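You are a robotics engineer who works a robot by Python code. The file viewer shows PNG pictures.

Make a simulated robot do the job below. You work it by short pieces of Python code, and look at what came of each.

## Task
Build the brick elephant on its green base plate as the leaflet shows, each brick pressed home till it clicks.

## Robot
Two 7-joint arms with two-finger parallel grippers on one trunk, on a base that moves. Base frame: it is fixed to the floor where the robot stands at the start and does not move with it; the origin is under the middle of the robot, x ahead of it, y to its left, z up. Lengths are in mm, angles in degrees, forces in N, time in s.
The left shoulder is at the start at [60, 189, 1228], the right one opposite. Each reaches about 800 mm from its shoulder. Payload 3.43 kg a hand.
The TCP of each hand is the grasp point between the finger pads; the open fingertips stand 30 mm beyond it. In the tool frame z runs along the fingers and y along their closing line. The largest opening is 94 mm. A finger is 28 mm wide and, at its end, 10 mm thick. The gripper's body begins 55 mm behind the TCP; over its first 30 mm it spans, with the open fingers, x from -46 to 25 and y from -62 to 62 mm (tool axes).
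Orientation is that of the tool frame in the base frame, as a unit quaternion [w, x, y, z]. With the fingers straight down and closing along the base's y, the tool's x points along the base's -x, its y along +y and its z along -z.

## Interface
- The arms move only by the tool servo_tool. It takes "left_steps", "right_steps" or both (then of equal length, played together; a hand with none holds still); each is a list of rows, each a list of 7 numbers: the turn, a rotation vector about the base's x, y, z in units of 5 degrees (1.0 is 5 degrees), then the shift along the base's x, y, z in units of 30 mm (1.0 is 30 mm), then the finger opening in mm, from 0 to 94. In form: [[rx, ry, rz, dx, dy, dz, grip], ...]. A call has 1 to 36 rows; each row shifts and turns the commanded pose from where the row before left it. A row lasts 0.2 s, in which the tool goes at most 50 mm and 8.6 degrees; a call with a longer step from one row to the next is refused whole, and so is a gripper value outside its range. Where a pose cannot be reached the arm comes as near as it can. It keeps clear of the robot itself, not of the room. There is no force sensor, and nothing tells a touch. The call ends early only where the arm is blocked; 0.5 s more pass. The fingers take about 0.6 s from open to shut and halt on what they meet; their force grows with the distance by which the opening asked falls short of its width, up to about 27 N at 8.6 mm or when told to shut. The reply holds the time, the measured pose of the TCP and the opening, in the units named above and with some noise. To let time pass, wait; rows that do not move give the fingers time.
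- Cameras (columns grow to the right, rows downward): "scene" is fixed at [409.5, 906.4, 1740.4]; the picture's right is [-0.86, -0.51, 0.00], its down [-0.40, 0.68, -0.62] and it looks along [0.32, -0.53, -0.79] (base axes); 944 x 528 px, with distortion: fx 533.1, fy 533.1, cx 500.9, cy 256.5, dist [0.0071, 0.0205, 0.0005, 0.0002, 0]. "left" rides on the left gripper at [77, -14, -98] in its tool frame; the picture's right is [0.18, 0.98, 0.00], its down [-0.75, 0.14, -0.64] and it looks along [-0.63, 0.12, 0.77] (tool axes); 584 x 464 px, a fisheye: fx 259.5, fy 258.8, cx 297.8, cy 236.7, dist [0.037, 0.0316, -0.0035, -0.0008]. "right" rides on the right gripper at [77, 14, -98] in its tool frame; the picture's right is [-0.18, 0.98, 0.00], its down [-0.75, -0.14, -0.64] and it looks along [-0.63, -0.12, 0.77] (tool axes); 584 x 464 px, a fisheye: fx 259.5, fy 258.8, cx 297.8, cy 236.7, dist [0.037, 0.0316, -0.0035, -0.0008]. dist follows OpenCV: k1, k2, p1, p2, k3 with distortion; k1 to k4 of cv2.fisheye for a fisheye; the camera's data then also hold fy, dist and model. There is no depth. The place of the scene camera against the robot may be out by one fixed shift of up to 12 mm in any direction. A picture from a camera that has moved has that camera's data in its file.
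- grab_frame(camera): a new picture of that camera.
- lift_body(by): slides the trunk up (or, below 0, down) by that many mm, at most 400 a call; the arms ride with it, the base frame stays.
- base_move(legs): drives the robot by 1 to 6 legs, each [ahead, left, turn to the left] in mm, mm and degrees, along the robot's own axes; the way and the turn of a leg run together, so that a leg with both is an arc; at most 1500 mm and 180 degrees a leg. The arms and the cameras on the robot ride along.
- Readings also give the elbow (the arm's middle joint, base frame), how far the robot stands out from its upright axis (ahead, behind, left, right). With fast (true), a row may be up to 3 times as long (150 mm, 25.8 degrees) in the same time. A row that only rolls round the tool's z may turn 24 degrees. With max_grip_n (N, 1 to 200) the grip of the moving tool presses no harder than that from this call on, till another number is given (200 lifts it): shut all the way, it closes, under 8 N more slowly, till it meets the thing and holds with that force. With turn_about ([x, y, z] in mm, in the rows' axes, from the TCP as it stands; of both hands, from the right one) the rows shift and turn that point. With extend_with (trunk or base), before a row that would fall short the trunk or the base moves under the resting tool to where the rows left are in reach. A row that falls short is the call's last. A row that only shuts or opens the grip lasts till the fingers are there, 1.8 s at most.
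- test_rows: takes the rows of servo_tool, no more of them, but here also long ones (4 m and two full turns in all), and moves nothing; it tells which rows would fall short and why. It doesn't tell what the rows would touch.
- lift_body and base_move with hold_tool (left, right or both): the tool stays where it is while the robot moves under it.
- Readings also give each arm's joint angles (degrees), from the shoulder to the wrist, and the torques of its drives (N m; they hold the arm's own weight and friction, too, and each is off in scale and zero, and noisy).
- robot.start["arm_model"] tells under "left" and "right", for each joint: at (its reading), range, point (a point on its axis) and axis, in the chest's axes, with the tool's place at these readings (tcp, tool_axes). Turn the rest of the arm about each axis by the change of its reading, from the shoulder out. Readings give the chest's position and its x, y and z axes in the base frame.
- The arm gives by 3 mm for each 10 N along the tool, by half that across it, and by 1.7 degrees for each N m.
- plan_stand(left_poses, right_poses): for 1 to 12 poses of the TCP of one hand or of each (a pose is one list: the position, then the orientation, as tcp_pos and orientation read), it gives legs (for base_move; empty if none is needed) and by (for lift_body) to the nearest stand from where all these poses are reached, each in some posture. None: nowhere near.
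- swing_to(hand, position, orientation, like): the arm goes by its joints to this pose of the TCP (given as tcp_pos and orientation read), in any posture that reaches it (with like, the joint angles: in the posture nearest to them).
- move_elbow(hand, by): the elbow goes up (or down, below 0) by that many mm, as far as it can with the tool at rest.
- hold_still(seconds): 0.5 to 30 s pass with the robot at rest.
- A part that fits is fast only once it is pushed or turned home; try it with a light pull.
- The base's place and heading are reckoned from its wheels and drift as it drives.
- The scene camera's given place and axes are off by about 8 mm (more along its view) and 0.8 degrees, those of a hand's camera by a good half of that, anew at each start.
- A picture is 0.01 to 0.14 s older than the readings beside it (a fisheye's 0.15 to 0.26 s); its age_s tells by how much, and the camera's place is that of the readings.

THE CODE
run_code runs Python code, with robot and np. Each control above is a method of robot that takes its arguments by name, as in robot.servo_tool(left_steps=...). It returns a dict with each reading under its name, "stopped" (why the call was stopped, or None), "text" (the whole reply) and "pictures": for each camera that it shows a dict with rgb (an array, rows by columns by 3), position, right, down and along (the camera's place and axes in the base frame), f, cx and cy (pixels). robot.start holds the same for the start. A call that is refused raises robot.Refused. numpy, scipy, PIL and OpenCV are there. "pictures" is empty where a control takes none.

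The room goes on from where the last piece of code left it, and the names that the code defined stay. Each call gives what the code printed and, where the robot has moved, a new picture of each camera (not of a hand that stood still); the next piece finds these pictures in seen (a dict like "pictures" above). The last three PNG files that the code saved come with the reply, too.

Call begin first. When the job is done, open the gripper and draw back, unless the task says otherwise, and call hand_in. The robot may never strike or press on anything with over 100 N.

Request:
begin()

```text
The code runs in /workdir/runs/start0.
time: 0.0
left_tcp_pos: [530.0, 270.9, 1010.3]
left_orientation: [-0.001, -0.001, 1.0, 0.0]
left_gripper_width: 94.0
left_joint angles: [9.9, 48.0, 7.5, 82.5, 0.0, 42.0, -9.9]
left_joint torques: [1.05, -15.64, -8.38, -2.35, -0.01, -0.06, -0.05]
left_elbow: [324.1, 232.2, 1399.7]
right_tcp_pos: [327.5, -123.4, 1047.9]
right_orientation: [-0.001, -0.001, 1.0, 0.0]
right_gripper_width: 93.8
right_joint angles: [-13.6, 9.8, 24.9, 124.8, 0.0, 20.4, 13.6]
right_joint torques: [-0.96, -7.48, -6.37, -3.18, 0.03, -0.01, 0.06]
right_elbow: [203.2, -152.3, 1495.6]
trunk travel left (down, up): [-800.0, 190.0]
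robot x, y, heading: [-3.0, -1.6, 0.2]
stands out: [578.0, 230.0, 333.0, 267.0]
chest position: [1.7, 1.0, 1228.1]
chest axes: [[1.0, 0.0, -0.0018], [0.0, 1.0, -0.0004], [0.0018, 0.0004, 1.0]]
at 0 s; pictures: scene, right, left
```

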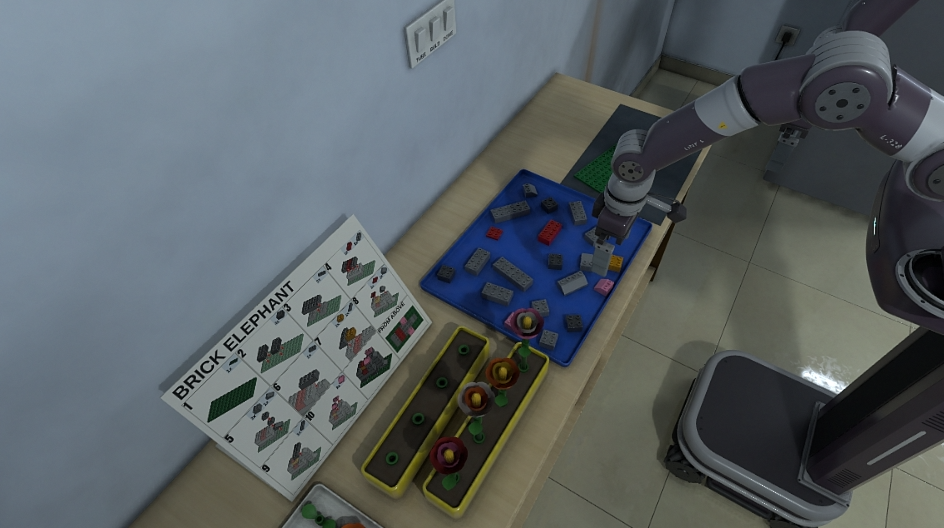

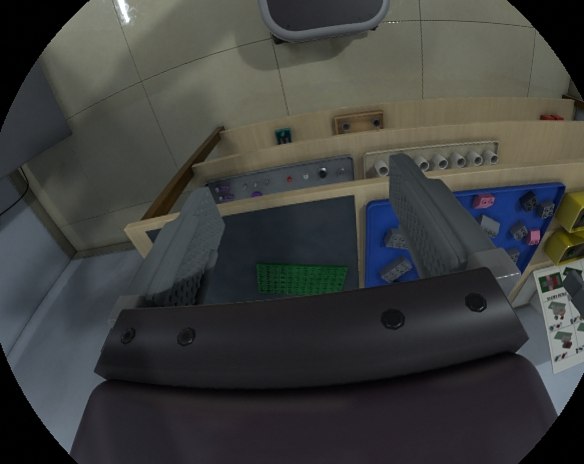

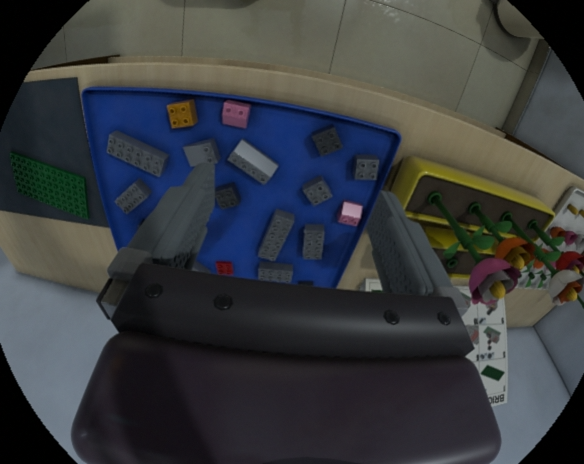

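```python
import numpy as np, cv2, os, json
from PIL import Image
print(os.getcwd(), os.listdir('.'))
s=robot.start
for k,v in s.items():
    if k not in('pictures',): print(k, v if k!='text' else '')
for c,p in s['pictures'].items():
    print(c,{k:(v if k!='rgb' else v.shape) for k,v in p.items()})
im=s['pictures']['scene']['rgb']
Image.fromarray(im[200:510,150:450]).resize((1200,1240),Image.LANCZOS).save('a.png')
Image.fromarray(im[90:380,400:720]).resize((1280,1160),Image.LANCZOS).save('b.png')
```

```text
/workdir/runs/start0 ['now.json', '.link', '.new', '.mark', '.shown', 'printed.txt', 'pics']
stopped None
text 
time 0.0
left_tcp_pos [530.0, 270.9, 1010.3]
left_orientation [-0.001, -0.001, 1.0, 0.0]
left_gripper_width 94.0
left_joint angles [9.9, 48.0, 7.5, 82.5, 0.0, 42.0, -9.9]
left_joint torques [1.05, -15.64, -8.38, -2.35, -0.01, -0.06, -0.05]
left_elbow [324.1, 232.2, 1399.7]
right_tcp_pos [327.5, -123.4, 1047.9]
right_orientation [-0.001, -0.001, 1.0, 0.0]
right_gripper_width 93.8
right_joint angles [-13.6, 9.8, 24.9, 124.8, 0.0, 20.4, 13.6]
right_joint torques [-0.96, -7.48, -6.37, -3.18, 0.03, -0.01, 0.06]
right_elbow [203.2, -152.3, 1495.6]
trunk travel left (down, up) [-800.0, 190.0]
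robot x, y, heading [-3.0, -1.6, 0.2]
stands out [578.0, 230.0, 333.0, 267.0]
chest position [1.7, 1.0, 1228.1]
chest axes [[1.0, 0.0, -0.0018], [0.0, 1.0, -0.0004], [0.0018, 0.0004, 1.0]]
arm_model {'left': {'at': [9.93, 47.96, 7.55, 82.48, 0.01, 41.97, -9.94], 'range': [[-129.0, 129.0], [-18.0, 155.0], [-26.0, 95.0], [2.0, 147.0], [-164.0, 164.0], [-115.0, 55.0], [-172.0, 172.0]], 'point': [[58.0, 188.3, -99.4], [57.8, 188.3, 0.6], [173.8, 208.6, 107.1], [321.9, 234.5, 168.7], [404.4, 248.9, 127.8], [525.9, 270.2, -8.7], [526.1, 270.3, -78.7]], 'axis': [[-0.0018, -0.0004, 1.0], [-0.1724, 0.985, 0.0001], [-0.1724, 0.985, 0.0001], [-0.1724, 0.985, 0.0001], [-0.6605, -0.1157, 0.7418], [-0.1726, 0.985, 0.0], [-0.0025, -0.0005, 1.0]], 'slides': [False, False, False, False, False, False, False], 'tcp': [526.4, 270.3, -213.7], 'tool_axes': [[-1.0, 0.0, -0.0025], [0.0, 1.0, 0.0005], [0.0025, 0.0005, -1.0]]}, 'right': {'at': [-13.63, 9.83, 24.9, 124.84, -0.03, 20.4, 13.65], 'range': [[-129.0, 129.0], [-18.0, 155.0], [-26.0, 95.0], [2.0, 147.0], [-164.0, 164.0], [-115.0, 55.0], [-172.0, 172.0]], 'point': [[58.0, -189.3, -99.6], [57.8, -189.4, 0.4], [83.9, -183.1, 156.9], [199.3, -155.1, 267.8], [260.4, -140.3, 199.0], [323.1, -125.1, 26.7], [323.2, -125.0, -43.3]], 'axis': [[0.0018, 0.0004, -1.0], [-0.2356, 0.9719, 0.0], [-0.2356, 0.9719, 0.0], [-0.2356, 0.9719, 0.0], [0.341, 0.0827, -0.9364], [-0.2361, 0.9717, -0.0002], [0.0024, 0.0004, -1.0]], 'slides': [False, False, False, False, False, False, False], 'tcp': [323.6, -125.0, -178.3], 'tool_axes': [[-1.0, -0.0001, -0.0024], [-0.0001, 1.0, 0.0004], [0.0024, 0.0004, -1.0]]}}
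scene {'position': array([ 409.5,  906.4, 1740.4]), 'right': array([-0.8599, -0.5105,  0.    ]), 'down': array([-0.4007,  0.675 , -0.6195]), 'along': array([ 0.3163, -0.5327, -0.785 ]), 'f': 533.1, 'cx': 500.9, 'cy': 256.5, 'fy': 533.1, 'dist': array([0.0071, 0.0205, 0.0005, 0.0002, 0.    ]), 'model': 'radial', 'age_s': 0.113, 'rgb': (528, 944, 3)}
right {'position': array([ 249.9, -110. , 1146.2]), 'right': array([ 1.836e-01,  9.830e-01, -3.000e-04]), 'down': array([ 0.7553, -0.1408,  0.64  ]), 'along': array([ 0.6291, -0.1177, -0.7683]), 'f': 259.5, 'cx': 297.8, 'cy': 236.7, 'fy': 258.8, 'dist': array([ 0.037 ,  0.0316, -0.0035, -0.0008]), 'model': 'fisheye', 'age_s': 0.189, 'rgb': (464, 584, 3)}
left {'position': array([ 452.6,  256.1, 1108.7]), 'right': array([-0.1823,  0.9832,  0.001 ]), 'down': array([0.7547, 0.1393, 0.6412]), 'along': array([ 0.6302,  0.1177, -0.7674]), 'f': 259.5, 'cx': 297.8, 'cy': 236.7, 'fy': 258.8, 'dist': array([ 0.037 ,  0.0316, -0.0035, -0.0008]), 'model': 'fisheye', 'age_s': 0.224, 'rgb': (464, 584, 3)}
at 0 s; pictures: a.png, b.png
```

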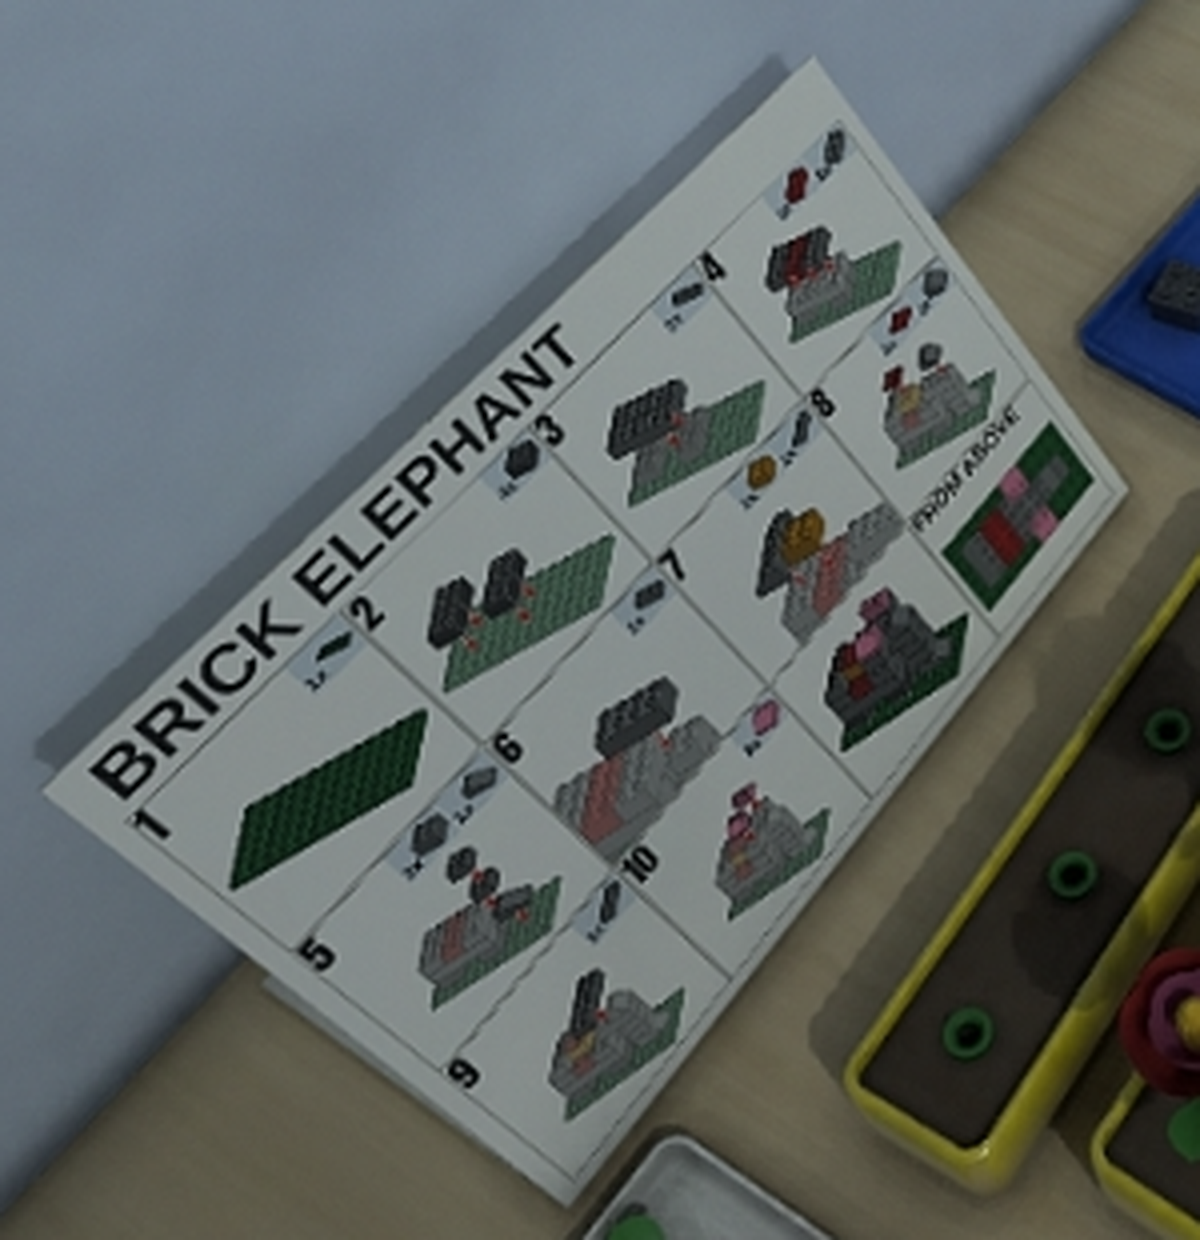

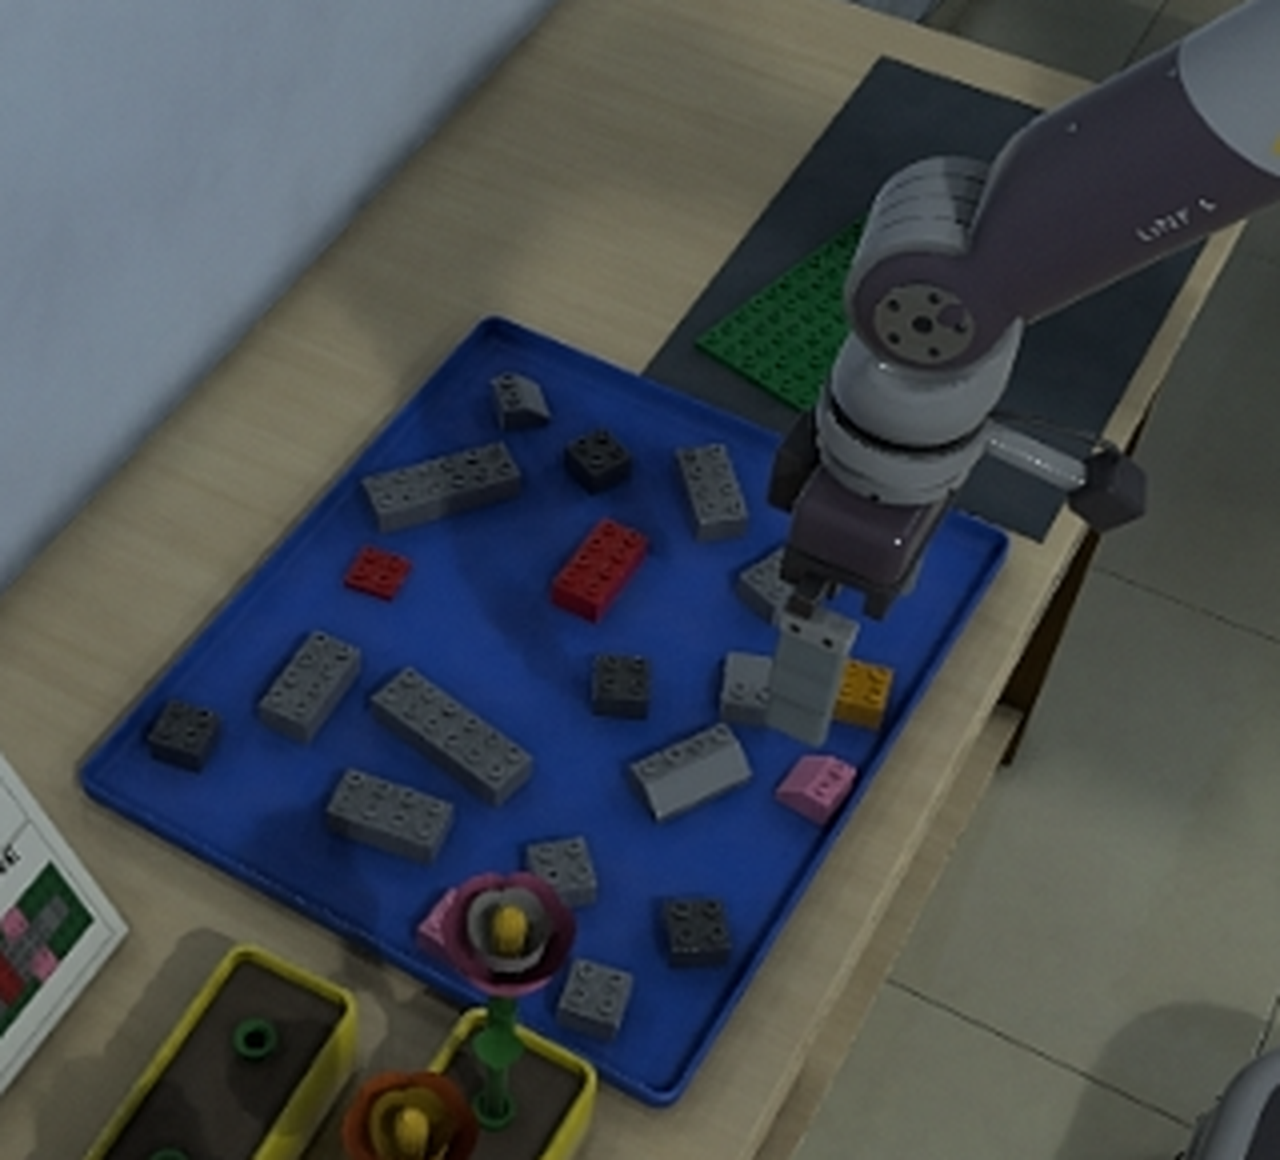

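```python
lib = r'''
import numpy as np, cv2, pickle
from PIL import Image
from scipy.spatial.transform import Rotation as Rot
from scipy.optimize import least_squares
np.set_printoptions(precision=2, suppress=True, linewidth=160)
def camR(p):
    M=np.array([p['right'],p['down'],p['along']],float)
    u,s,vt=np.linalg.svd(M); return u@vt   # rows: cam axes in base
def Kof(p): return np.array([[p['f'],0,p['cx']],[0,p['fy'],p['cy']],[0,0,1.]])
def projc(p,Xc):
    Xc=np.asarray(Xc,float)
    if p['model']=='fisheye':
        r=np.hypot(Xc[...,0],Xc[...,1]); th=np.arctan2(r,Xc[...,2]); k=p['dist']; t2=th*th
        td=th*(1+t2*(k[0]+t2*(k[1]+t2*(k[2]+t2*k[3]))))
        s=td/np.maximum(r,1e-9)
        return np.stack([p['f']*Xc[...,0]*s+p['cx'],p['fy']*Xc[...,1]*s+p['cy']],-1)
    x=Xc[...,0]/Xc[...,2]; y=Xc[...,1]/Xc[...,2]; k1,k2,p1,p2,k3=p['dist']; r2=x*x+y*y
    c=1+r2*(k1+r2*(k2+r2*k3))
    xd=x*c+2*p1*x*y+p2*(r2+2*x*x); yd=y*c+p1*(r2+2*y*y)+2*p2*x*y
    return np.stack([p['f']*xd+p['cx'],p['fy']*yd+p['cy']],-1)
def proj(p,X):
    return projc(p,(np.asarray(X,float)-p['position'])@camR(p).T)
def rayc(p,uv):
    uv=np.asarray(uv,float); x=(uv[...,0]-p['cx'])/p['f']; y=(uv[...,1]-p['cy'])/p['fy']
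    if p['model']=='fisheye':
        td=np.hypot(x,y); th=td.copy(); k=p['dist']
        for i in range(12):
            t2=th*th
            f=th*(1+t2*(k[0]+t2*(k[1]+t2*(k[2]+t2*k[3]))))-td
            df=1+t2*(3*k[0]+t2*(5*k[1]+t2*(7*k[2]+9*t2*k[3])))
            th=th-f/df
        s=np.sin(th)/np.maximum(td,1e-9)
        return np.stack([x*s,y*s,np.cos(th)],-1)
    q=cv2.undistortPoints(uv.reshape(-1,1,2),Kof(p),np.array(p['dist'])).reshape(uv.shape)
    d=np.concatenate([q,np.ones(q.shape[:-1]+(1,))],-1); return d/np.linalg.norm(d,axis=-1,keepdims=True)
def ray(p,uv): return rayc(p,uv)@camR(p)
def onz(p,uv,z):
    d=ray(p,uv); t=(z-p['position'][2])/d[...,2]; return p['position']+d*t[...,None]
def tri(obs):
    A=np.zeros((3,3)); b=np.zeros(3)
    for p,uv in obs:
        d=ray(p,uv); M=np.eye(3)-np.outer(d,d); A+=M; b+=M@p['position']
    X=np.linalg.solve(A,b)
    return X,[np.round(proj(p,X)-uv,1) for p,uv in obs]
def q2R(q): return Rot.from_quat([q[1],q[2],q[3],q[0]]).as_matrix()
def R2q(R):
    q=Rot.from_matrix(R).as_quat(); return [q[3],q[0],q[1],q[2]]
def sample(p,X,interp=cv2.INTER_CUBIC,img=None):
    uv=proj(p,X).astype(np.float32)
    return cv2.remap(p['rgb'] if img is None else img,uv[...,0],uv[...,1],interp)
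def plane_img(p,O,u,v,w,h,s,img=None):
    a,b=np.meshgrid((np.arange(int(w*s))+.5)/s,(np.arange(int(h*s))+.5)/s)
    X=np.array(O)+a[...,None]*np.array(u)+b[...,None]*np.array(v)
    return sample(p,X,img=img)
def save(a,n,scale=1,gain=None):
    a=np.asarray(a)
    if gain: a=np.clip(255*(a/255.)**gain,0,255)
    im=Image.fromarray(a.astype(np.uint8))
    if scale!=1: im=im.resize((int(im.width*scale),int(im.height*scale)),Image.BICUBIC)
    im.save(n)
'''
open('lib.py','w').write(lib); exec(lib)
P0=robot.start['pictures']
S,L,R=P0['scene'],P0['left'],P0['right']
print('tray near right',tri([(S,(651.5,223)),(L,(84,89)),(R,(368,202))]))
print('tray near left',tri([(S,(566,366)),(L,(401,133)),(R,(565,184))]))
print('orange',tri([(S,(615,261)),(L,(181,114))]))
print('plate corner',tri([(S,(574.5,176)),(L,(88,218))]))
for n,uv in dict(TL=(161,398),TR=(353.5,214),BR=(432,322),BL=(292.5,501)).items():
    print(n,[onz(S,np.array(uv),z) for z in (750,800,900,950)])
save(L['rgb'],'a.png',2,0.7);save(R['rgb'],'b.png',2,0.7)
```

```text
tray near right (array([522.33, -36.16, 762.81]), [array([6.5, 2.5]), array([6.2, 3.1]), array([-2.2,  7.1])])
tray near left (array([528.22, 422.7 , 771.07]), [array([8.1, 4.9]), array([4.8, 5.6]), array([-5.,  5.])])
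orange (array([567.94,  94.65, 727.05]), [array([2. , 2.3]), array([-1.8,  4.4])])
plate corner (array([ 786.83, -130.47,  733.55]), [array([ 1.1, -2.4]), array([ 3.1, -1. ])])
TL [array([1198.17,  872.87,  750.  ]), array([1158.36,  874.56,  800.  ]), array([1078.72,  877.95,  900.  ]), array([1038.91,  879.64,  950.  ])]
TR [array([1198.3 ,  306.68,  750.  ]), array([1158.48,  336.95,  800.  ]), array([1078.83,  397.51,  900.  ]), array([1039.01,  427.78,  950.  ])]
BR [array([844.47, 464.91, 750.  ]), array([822.51, 487.2 , 800.  ]), array([778.59, 531.77, 900.  ]), array([756.63, 554.06, 950.  ])]
BL [array([843.66, 881.89, 750.  ]), array([821.74, 883.13, 800.  ]), array([777.91, 885.6 , 900.  ]), array([755.99, 886.84, 950.  ])]
at 0 s; pictures: a.png, b.png
```

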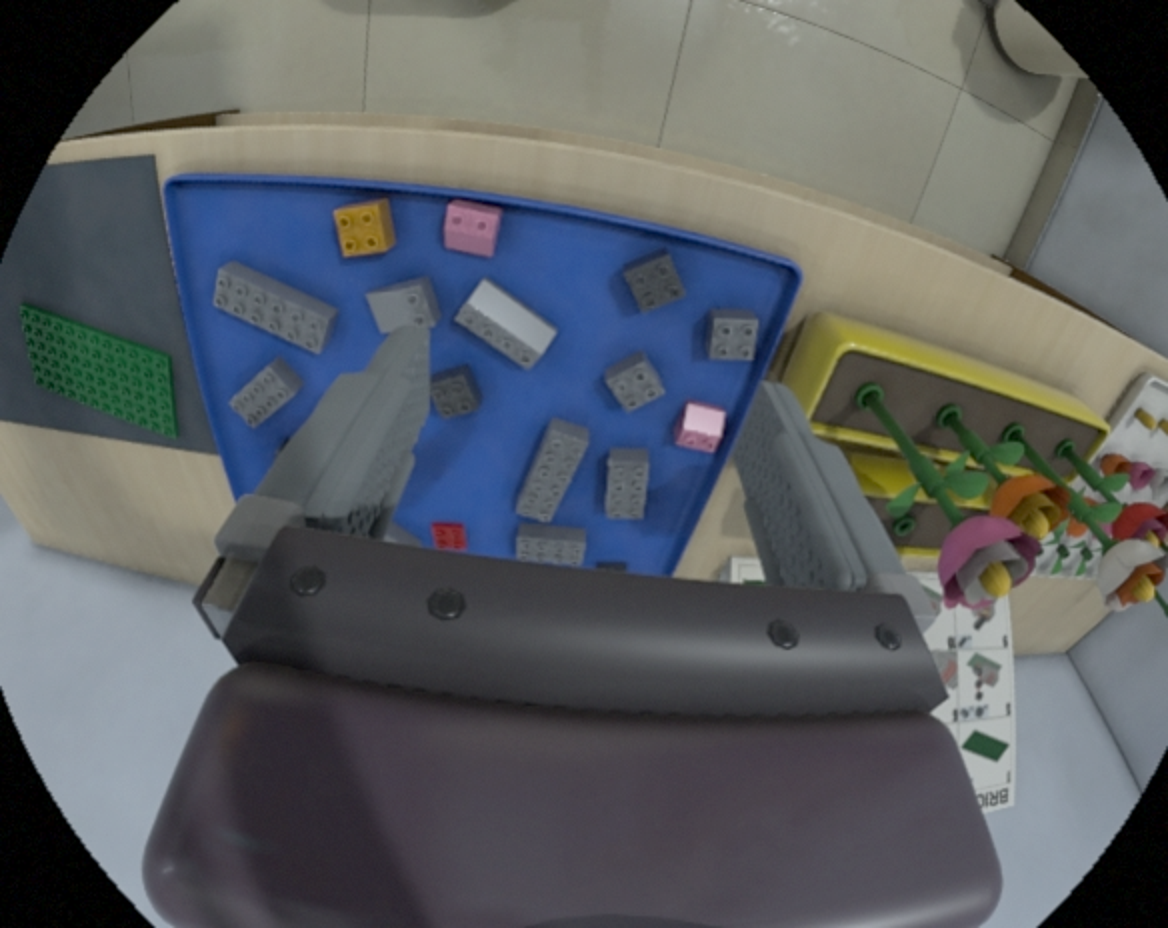

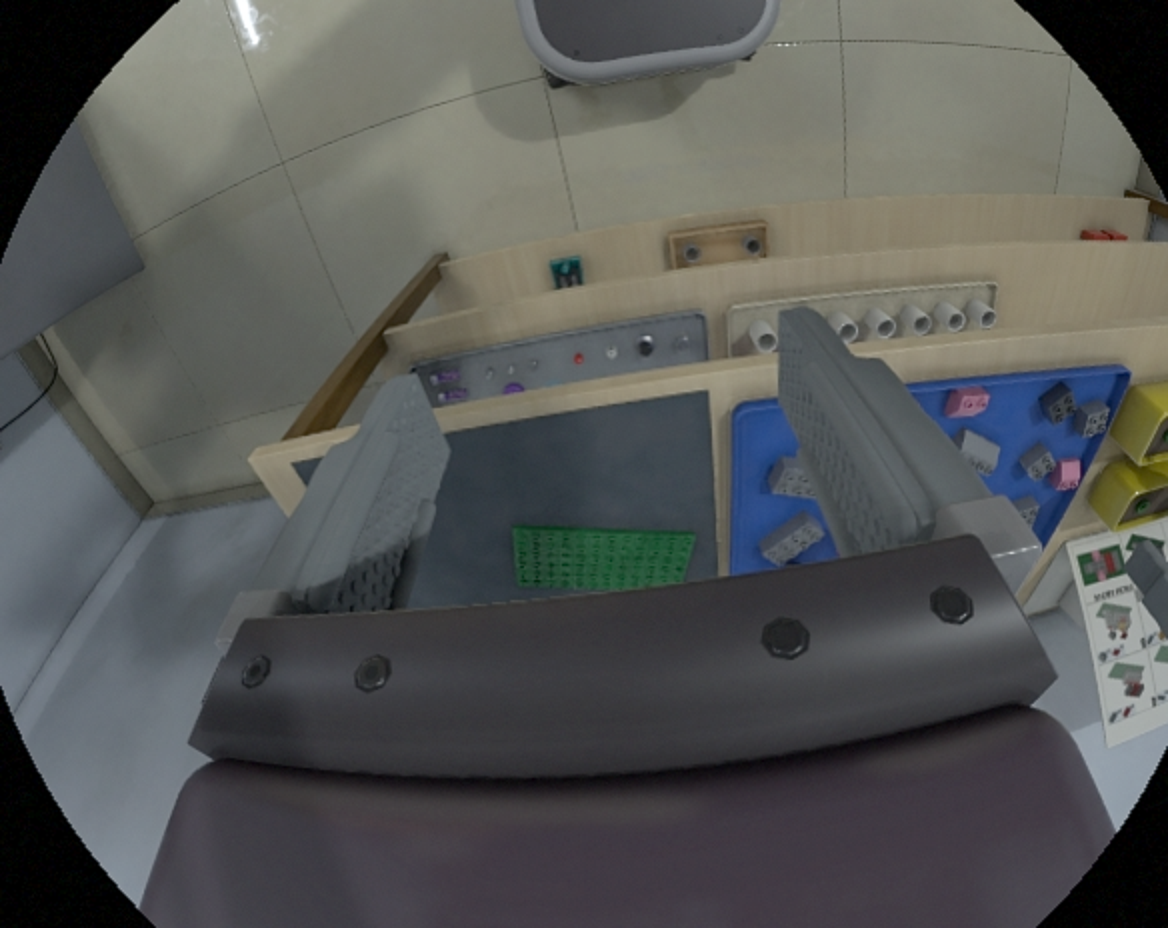

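```python
print(open('now.json').read()[:300]); print(os.listdir('pics'))
for uv in [(720,350),(690,385),(668,440),(680,465),(790,527),(850,500)]:
    print(uv,onz(S,np.array(uv),0),onz(S,np.array(uv),200),onz(S,np.array(uv),300))
for uv in [(262,15),(278,40),(330,35),(380,25),(388,5)]:
    print(uv,onz(R,np.array(uv),0),onz(R,np.array(uv),200),onz(R,np.array(uv),300))
print(tri([(S,(715,354)),(R,(272,35))]))
for uv in [(497,15),(520,38),(540,42),(500,135)]:
    print('L',uv,onz(L,np.array(uv),0),onz(L,np.array(uv),300))
# top view: image up = +x, left = +y
def top(p,x0,x1,y0,y1,z,s,img=None): return plane_img(p,[x1,y1,z],[0,-1,0],[-1,0,0],y1-y0,x1-x0,s,img)
save(top(S,400,1100,-600,1100,750,0.8),'a.png',gain=.7)
save(top(L,400,1100,-600,1100,750,0.8),'b.png',gain=.7)
print(tri([(S,(527,322)),(L,(497,290))]),tri([(S,(503,371)),(L,(520,260))]),tri([(S,(476,398)),(L,(571,295))]))
```

```text
{"scene": "pics/001_scene", "right": "pics/001_right", "left": "pics/001_left"}
['001_scene.png', '001_right.png', '000_scene.png', '000_left.json', '001_right.json', '000_left.png', '000_scene.json', '000_right.png', '001_left.png', '001_left.json', '001_scene.json', '000_right.json']
(720, 350) [ 202.48 -309.18    0.  ] [ 226.27 -169.49  200.  ] [238.17 -99.64 300.  ]
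(690, 385) [ 252.37 -120.56    0.  ] [270.43  -2.54 200.  ] [279.46  56.47 300.  ]
(668, 440) [252.64 102.75   0.  ] [270.66 195.1  200.  ] [279.67 241.28 300.  ]
(680, 465) [193.21 159.19   0.  ] [218.07 245.06 200.  ] [230.49 287.99 300.  ]
(790, 527) [-140.29  163.42    0.  ] [-77.11 248.8  200.  ] [-45.52 291.49 300.  ]
(850, 500) [-277.46   -7.      0.  ] [-198.52   97.96  200.  ] [-159.05  150.45  300.  ]
(262, 15) [  73.2  -216.95    0.  ] [ 104.03 -198.29  200.  ] [ 119.45 -188.96  300.  ]
(278, 40) [ 184.76 -177.18    0.  ] [ 196.13 -165.46  200.  ] [ 201.81 -159.59  300.  ]
(330, 35) [200.55  26.83   0.  ] [209.16   2.96 200.  ] [213.47  -8.98 300.  ]
(380, 25) [180.72 231.06   0.  ] [192.79 171.55 200.  ] [198.82 141.79 300.  ]
(388, 5) [102.58 272.1    0.  ] [128.28 205.43 200.  ] [141.14 172.09 300.  ]
(array([ 200.14, -186.86,  141.58]), [array([8.7, 4.1]), array([1.3, 8.1])])
L (497, 15) [  36.46 1017.48    0.  ] [149.06 811.46 300.  ]
L (520, 38) [  70.05 1174.89    0.  ] [173.57 926.28 300.  ]
L (540, 42) [  30.91 1294.93    0.  ] [ 145.01 1013.84  300.  ]
L (500, 135) [ 524.71 1300.91    0.  ] [ 505.2 1018.2  300. ]
(array([601.6, 490. , 978.4]), [array([2.6, 3.5]), array([-3.7,  5.8])]) (array([598.24, 566.77, 931.41]), [array([4.7, 5.1]), array([-4.5,  7.5])]) (array([599.58, 646.53, 983.76]), [array([4.2, 4.7]), array([-3.8,  5.8])])
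at 0 s; pictures: a.png, b.png
```

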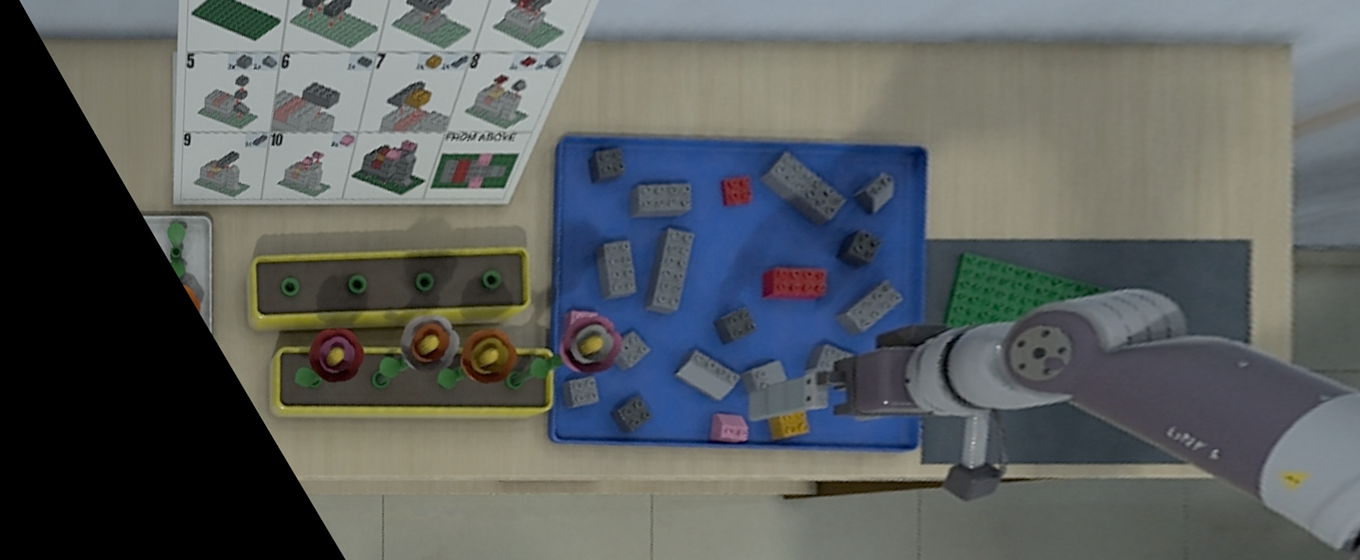

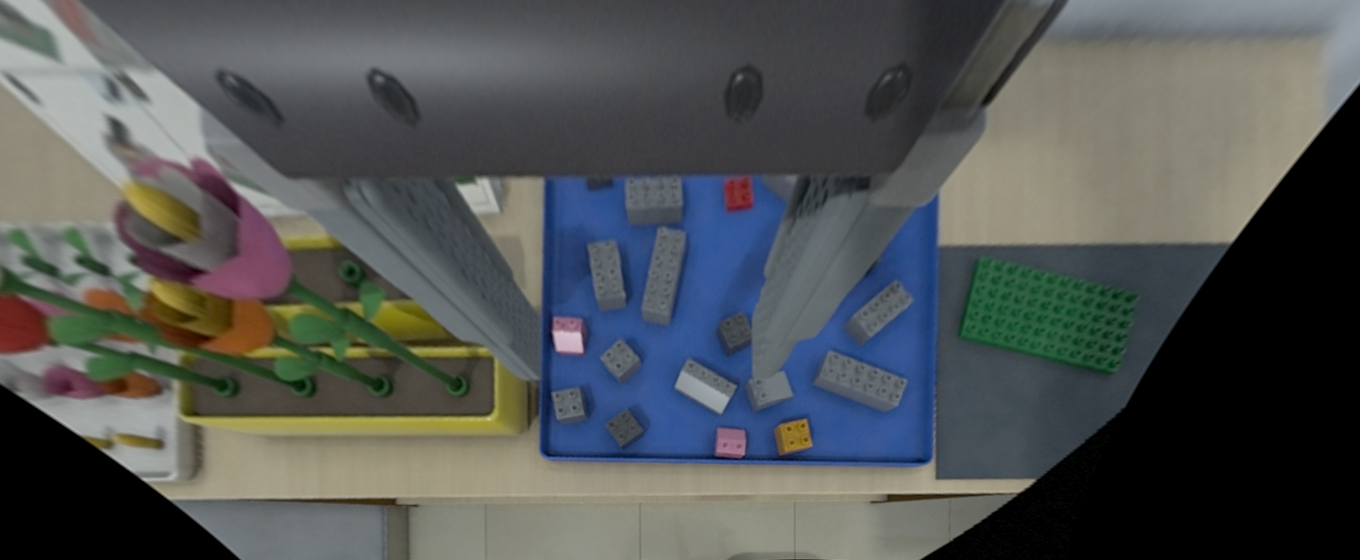

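```python
lib2=r'''
ST={}
def upd(r):
    for k,v in r.items():
        if k not in('pictures','text'): ST[k]=v
    if r.get('stopped'): print('STOPPED:',r['stopped'])
    return r
def pose(h): return np.array(ST[h+'_tcp_pos'],float), q2R(ST[h+'_orientation'])
def Rdown(yaw=0,pitch=0,roll=0):
    # yaw about base z; pitch>0 points the fingers forward
    return (Rot.from_euler('z',yaw,degrees=True)*Rot.from_euler('y',-pitch,degrees=True)*Rot.from_euler('x',roll,degrees=True)).as_matrix()@np.diag([-1.,1,-1])
def rows_between(p0,R0,p1,R1,g,step=30,astep=6):
    d=np.array(p1,float)-p0; rv=np.degrees(Rot.from_matrix(R1@R0.T).as_rotvec())
    n=max(1,int(np.ceil(np.linalg.norm(d)/step)),int(np.ceil(np.linalg.norm(rv)/astep)))
    return [list(rv/n/5)+list(d/n/30)+[float(g)] for i in range(n)]
def show(h):
    p,R=pose(h); e=Rot.from_matrix(R@np.diag([-1.,1,-1])).as_euler('ZYX',degrees=True)
    print(h,'t',ST['time'],p,'ypr',e,'grip',ST[h+'_gripper_width'],'q',ST[h+'_joint angles'])
'''
open('lib2.py','w').write(lib2); exec(lib2)
upd(robot.start)
r=upd(robot.lift_body(by=150)); print(r['text'])
r=upd(robot.base_move(legs=[[0,480,0],[150,0,0]])); print(r['text'])
```

```text
time: 2.4
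left_tcp_pos: [530.2, 272.0, 1159.9]
left_orientation: [-0.001, -0.001, 1.0, -0.001]
left_gripper_width: 94.0
left_joint angles: [9.9, 47.8, 7.6, 82.3, 0.0, 42.3, -9.9]
left_joint torques: [1.16, -15.9, -8.5, -2.2, -0.02, -0.22, -0.09]
left_elbow: [320.9, 235.5, 1547.9]
right_tcp_pos: [328.2, -123.6, 1197.8]
right_orientation: [-0.001, -0.001, 1.0, 0.0]
right_gripper_width: 93.8
right_joint angles: [-13.6, 10.1, 24.1, 125.2, -0.1, 20.6, 13.7]
right_joint torques: [-0.75, -8.02, -6.53, -3.26, 0.09, 0.08, 0.02]
right_elbow: [199.1, -154.2, 1641.6]
trunk travel left (down, up): [-950.0, 40.0]
robot x, y, heading: [-3.0, -1.6, 0.2]
stands out: [579.0, 230.0, 333.0, 267.0]
chest position: [2.7, 0.3, 1374.9]
chest axes: [[1.0, 0.0, -0.002], [0.0, 1.0, -0.0005], [0.002, 0.0005, 1.0]]
time: 6.5
left_tcp_pos: [678.3, 751.2, 1163.7]
left_orientation: [0.001, -0.001, 1.0, -0.001]
left_gripper_width: 94.0
left_joint angles: [10.0, 47.4, 7.7, 82.7, 0.0, 42.2, -10.0]
left_joint torques: [0.44, -15.57, -8.34, -2.33, -0.12, -0.26, -0.03]
left_elbow: [472.0, 714.9, 1543.3]
right_tcp_pos: [477.8, 355.2, 1199.8]
right_orientation: [0.0, -0.002, 1.0, -0.001]
right_gripper_width: 93.8
right_joint angles: [-13.7, 9.8, 24.1, 125.5, -0.1, 20.6, 13.7]
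right_joint torques: [-0.55, -7.3, -6.49, -3.3, 0.09, -0.03, 0.04]
right_elbow: [355.1, 323.3, 1645.5]
trunk travel left (down, up): [-948.0, 42.0]
robot x, y, heading: [152.8, 476.4, 0.2]
stands out: [574.0, 252.0, 334.0, 267.0]
chest position: [152.7, 479.5, 1376.6]
chest axes: [[1.0, 0.0034, 0.0008], [-0.0034, 1.0, -0.0006], [-0.0008, 0.0006, 1.0]]
at 7 s; pictures: scene, right, left
```

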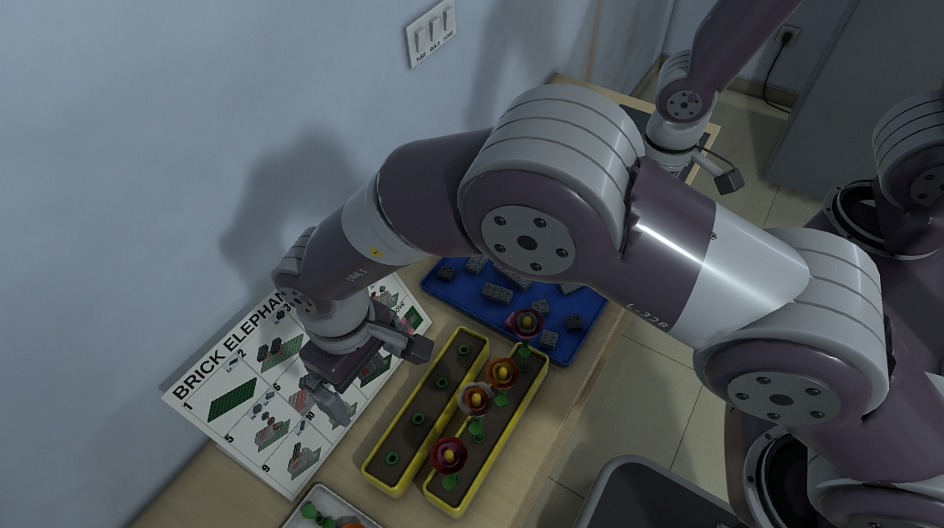

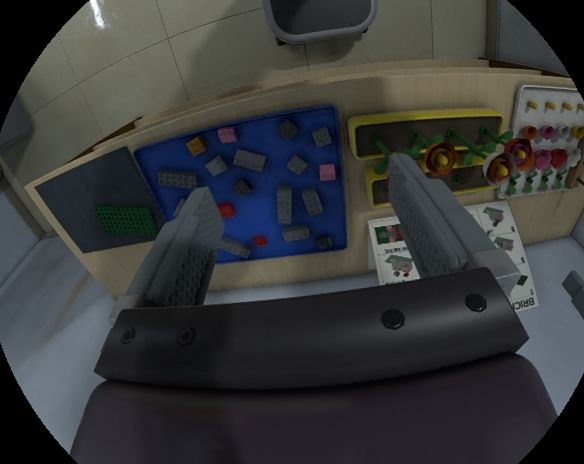

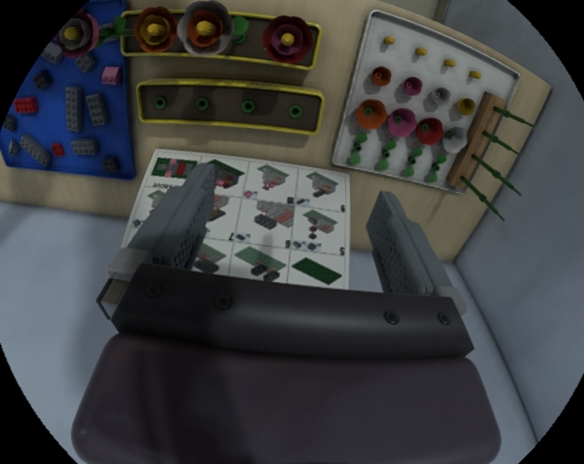

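```python
L1=seen['left'];R1=seen['right'];S1=seen['scene']
print(tri([(S,(292.5,501)),(L1,(350,173)),(R1,(506,200))]))
print(tri([(S,(432,322)),(L1,(157,149)),(R1,(369,220))]))
print(tri([(S,(161,398)),(R1,(537,306)),(L,(507,403))]))
print(tri([(L1,(288,38)),(S,(449,454))]),tri([(L1,(206,28)),(S,(476,398))]),tri([(L1,(73,33)),(S,(527,322))]))
LO=np.array([995.,883,1005]); Lu=np.array([0,-1.,0]); Lv=np.array([-.5,0,-.866]); Ln=np.array([-.866,0,.5])
save(plane_img(S,LO-20*Lu-20*Lv,Lu,Lv,460,340,2.5),'a.png',gain=.8)
def leafpose(a,b,d,pitch):
    R=Rdown(0,pitch); C=LO+a*Lu+b*Lv+d*Ln
    return C-R@np.array([77,-14,-98.]),R
for b in (75,165,250):
    p,Rr=leafpose(210,b,190,40); print(p,(p-LO)@Ln,p-205*Rr[:,2])
p0,R0=pose('left'); p1,R1_=leafpose(55,75,190,40)
print(robot.test_rows(left_steps=rows_between(p0,R0,p1,R1_,94))['text'])
```

```text
(array([811.66, 885.87, 780.96]), [array([6.8, 7.8]), array([0.3, 1.9]), array([-1.3,  4.7])])
(array([824.18, 476.69, 768.32]), [array([3.8, 3.8]), array([1.3, 0.7]), array([-1. ,  4.1])])
(array([ 964.23,  888.23, 1030.87]), [array([1.3, 7.1]), array([-2.6,  1.9]), array([0.6, 1.8])])
(array([592.52, 729.21, 991.3 ]), [array([4.4, 4. ]), array([ 3.6, -1.9])]) (array([ 591.46,  666.34, 1049.95]), [array([0.1, 0. ]), array([ 0. , -0.1])]) (array([ 594.04,  513.02, 1020.  ]), [array([-3.3,  3.5]), array([0.9, 2.8])])
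[ 914.94  687.   1009.47] 71.56931084516486 [ 783.17  687.   1166.51]
[869.94 687.   931.53] 71.56931084516489 [ 738.17  687.   1088.57]
[827.44 687.   857.92] 71.56931084516489 [ 695.67  687.   1014.96]
left hand would fall short: row 9, 10 (row 9: the arm is stretched; short by 29.0 mm and 4.0 degrees; no clear posture reaches the last pose from here; it does with the base 100.0 mm ahead and 0.0 to the left; with extend_with the robot looks for a place from which the rows are in reach)
at 7 s; pictures: scene, a.png
```

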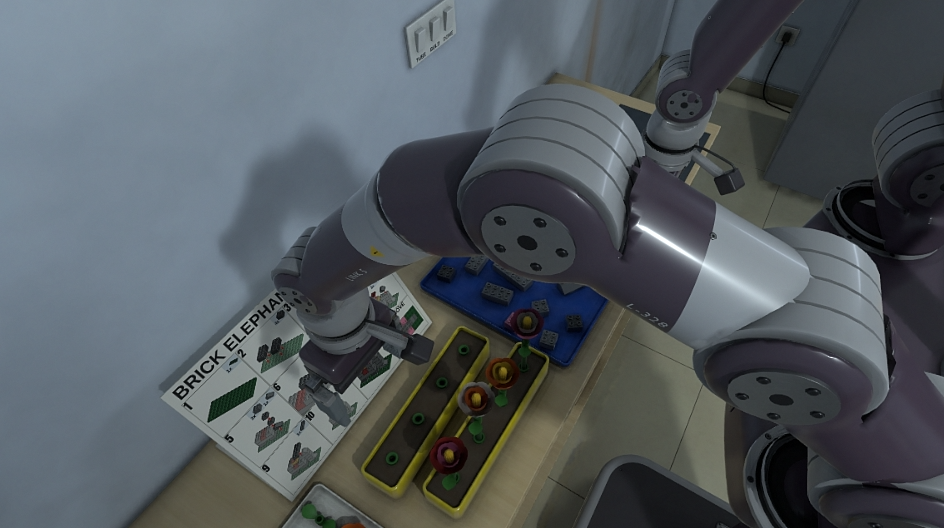

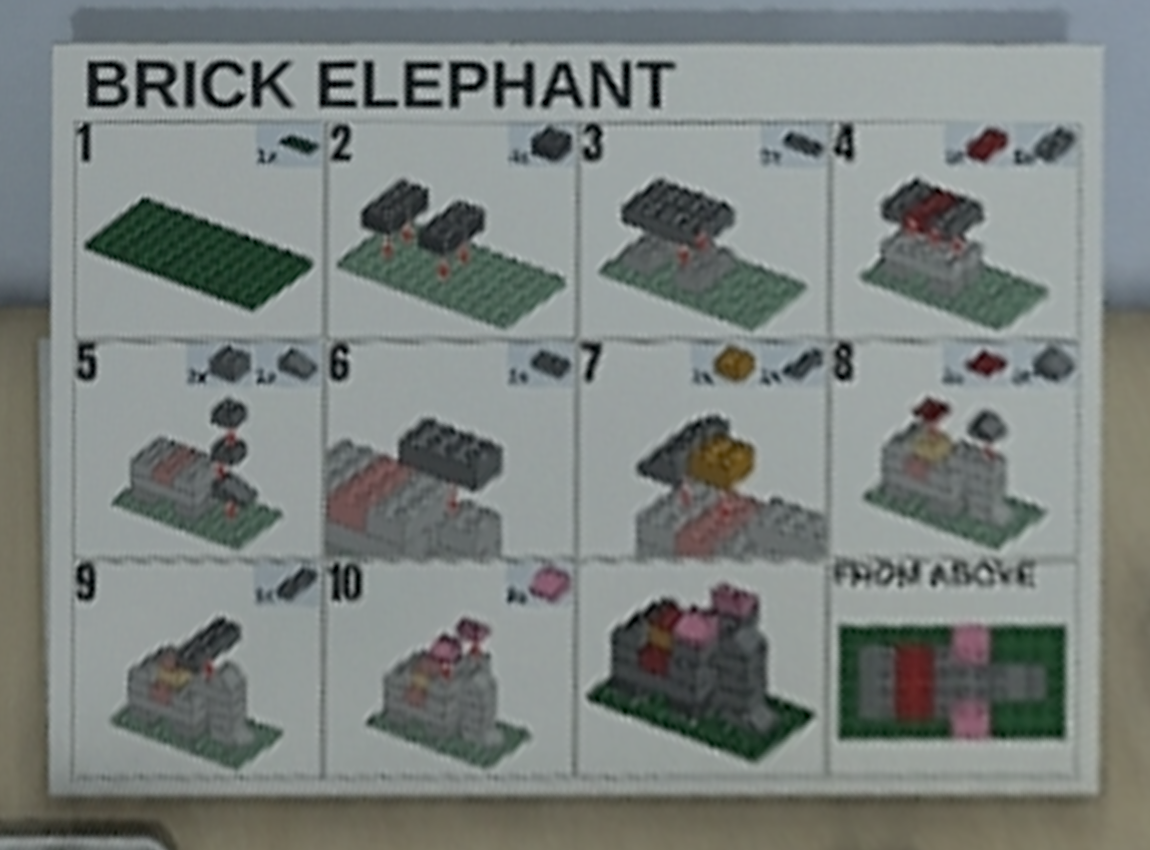

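```python
lib3=r'''
GR={'left':94.,'right':94.}
def goto(h,p1,R1=None,g=None,step=30,astep=6,test=True,**kw):
    p0,R0=pose(h)
    if R1 is None: R1=R0
    if g is None: g=GR[h]
    rows=rows_between(p0,R0,p1,R1,g,step,astep)
    if test:
        t=robot.test_rows(**{h+'_steps':rows})['text']
        if 'would fall short' in t: raise RuntimeError(t)
    GR[h]=g
    r=upd(robot.servo_tool(**{h+'_steps':rows},**kw))
    return r
def grab(c):
    r=robot.grab_frame(camera=c); upd(r); return r['pictures'][c]
'''
open('lib3.py','w').write(lib3); exec(lib3)
r=upd(robot.base_move(legs=[[45,0,0]]))
r=goto('left',[800,780,1130],Rdown(0,30)); print(r['text']); A=grab('left')
r=goto('left',[800,600,1130],Rdown(0,30)); show('left'); B=grab('left')
save(A['rgb'],'a.png',2);save(B['rgb'],'b.png',2)
```

```text
time: 10.4
left_tcp_pos: [795.4, 778.5, 1132.3]
left_orientation: [0.26, 0.0, 0.966, -0.001]
left_gripper_width: 94.0
left_joint angles: [14.2, 39.5, 33.4, 71.7, 50.8, 9.4, -62.8]
left_joint torques: [1.06, -15.21, -9.41, -2.49, 0.03, -0.45, -0.05]
left_elbow: [509.7, 731.6, 1513.6]
right_tcp_pos: [525.0, 354.2, 1197.0]
right_orientation: [0.0, -0.002, 1.0, -0.001]
right_gripper_width: 93.8
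right_joint angles: [-13.6, 9.9, 24.1, 125.3, -0.1, 20.6, 13.7]
right_joint torques: [-1.05, -7.63, -6.31, -3.23, 0.02, 0.01, 0.05]
right_elbow: [398.3, 321.6, 1644.9]
left joints allow a turn about the tool's z of: [140.0, -270.0]
trunk travel left (down, up): [-948.0, 42.0]
robot x, y, heading: [193.9, 478.3, 0.4]
stands out: [627.0, 230.0, 361.0, 267.0]
chest position: [199.8, 477.6, 1375.3]
chest axes: [[1.0, 0.0034, -0.0016], [-0.0034, 1.0, -0.0005], [0.0016, 0.0005, 1.0]]
left t 12.7 [ 800.4  599.  1130.8] ypr [  0.07 -30.27  -0.26] grip 94.0 q [-8.7, 59.8, -8.8, 100.1, 73.8, -4.4, -66.3]
at 13 s; pictures: scene, right, left, a.png, b.png
```

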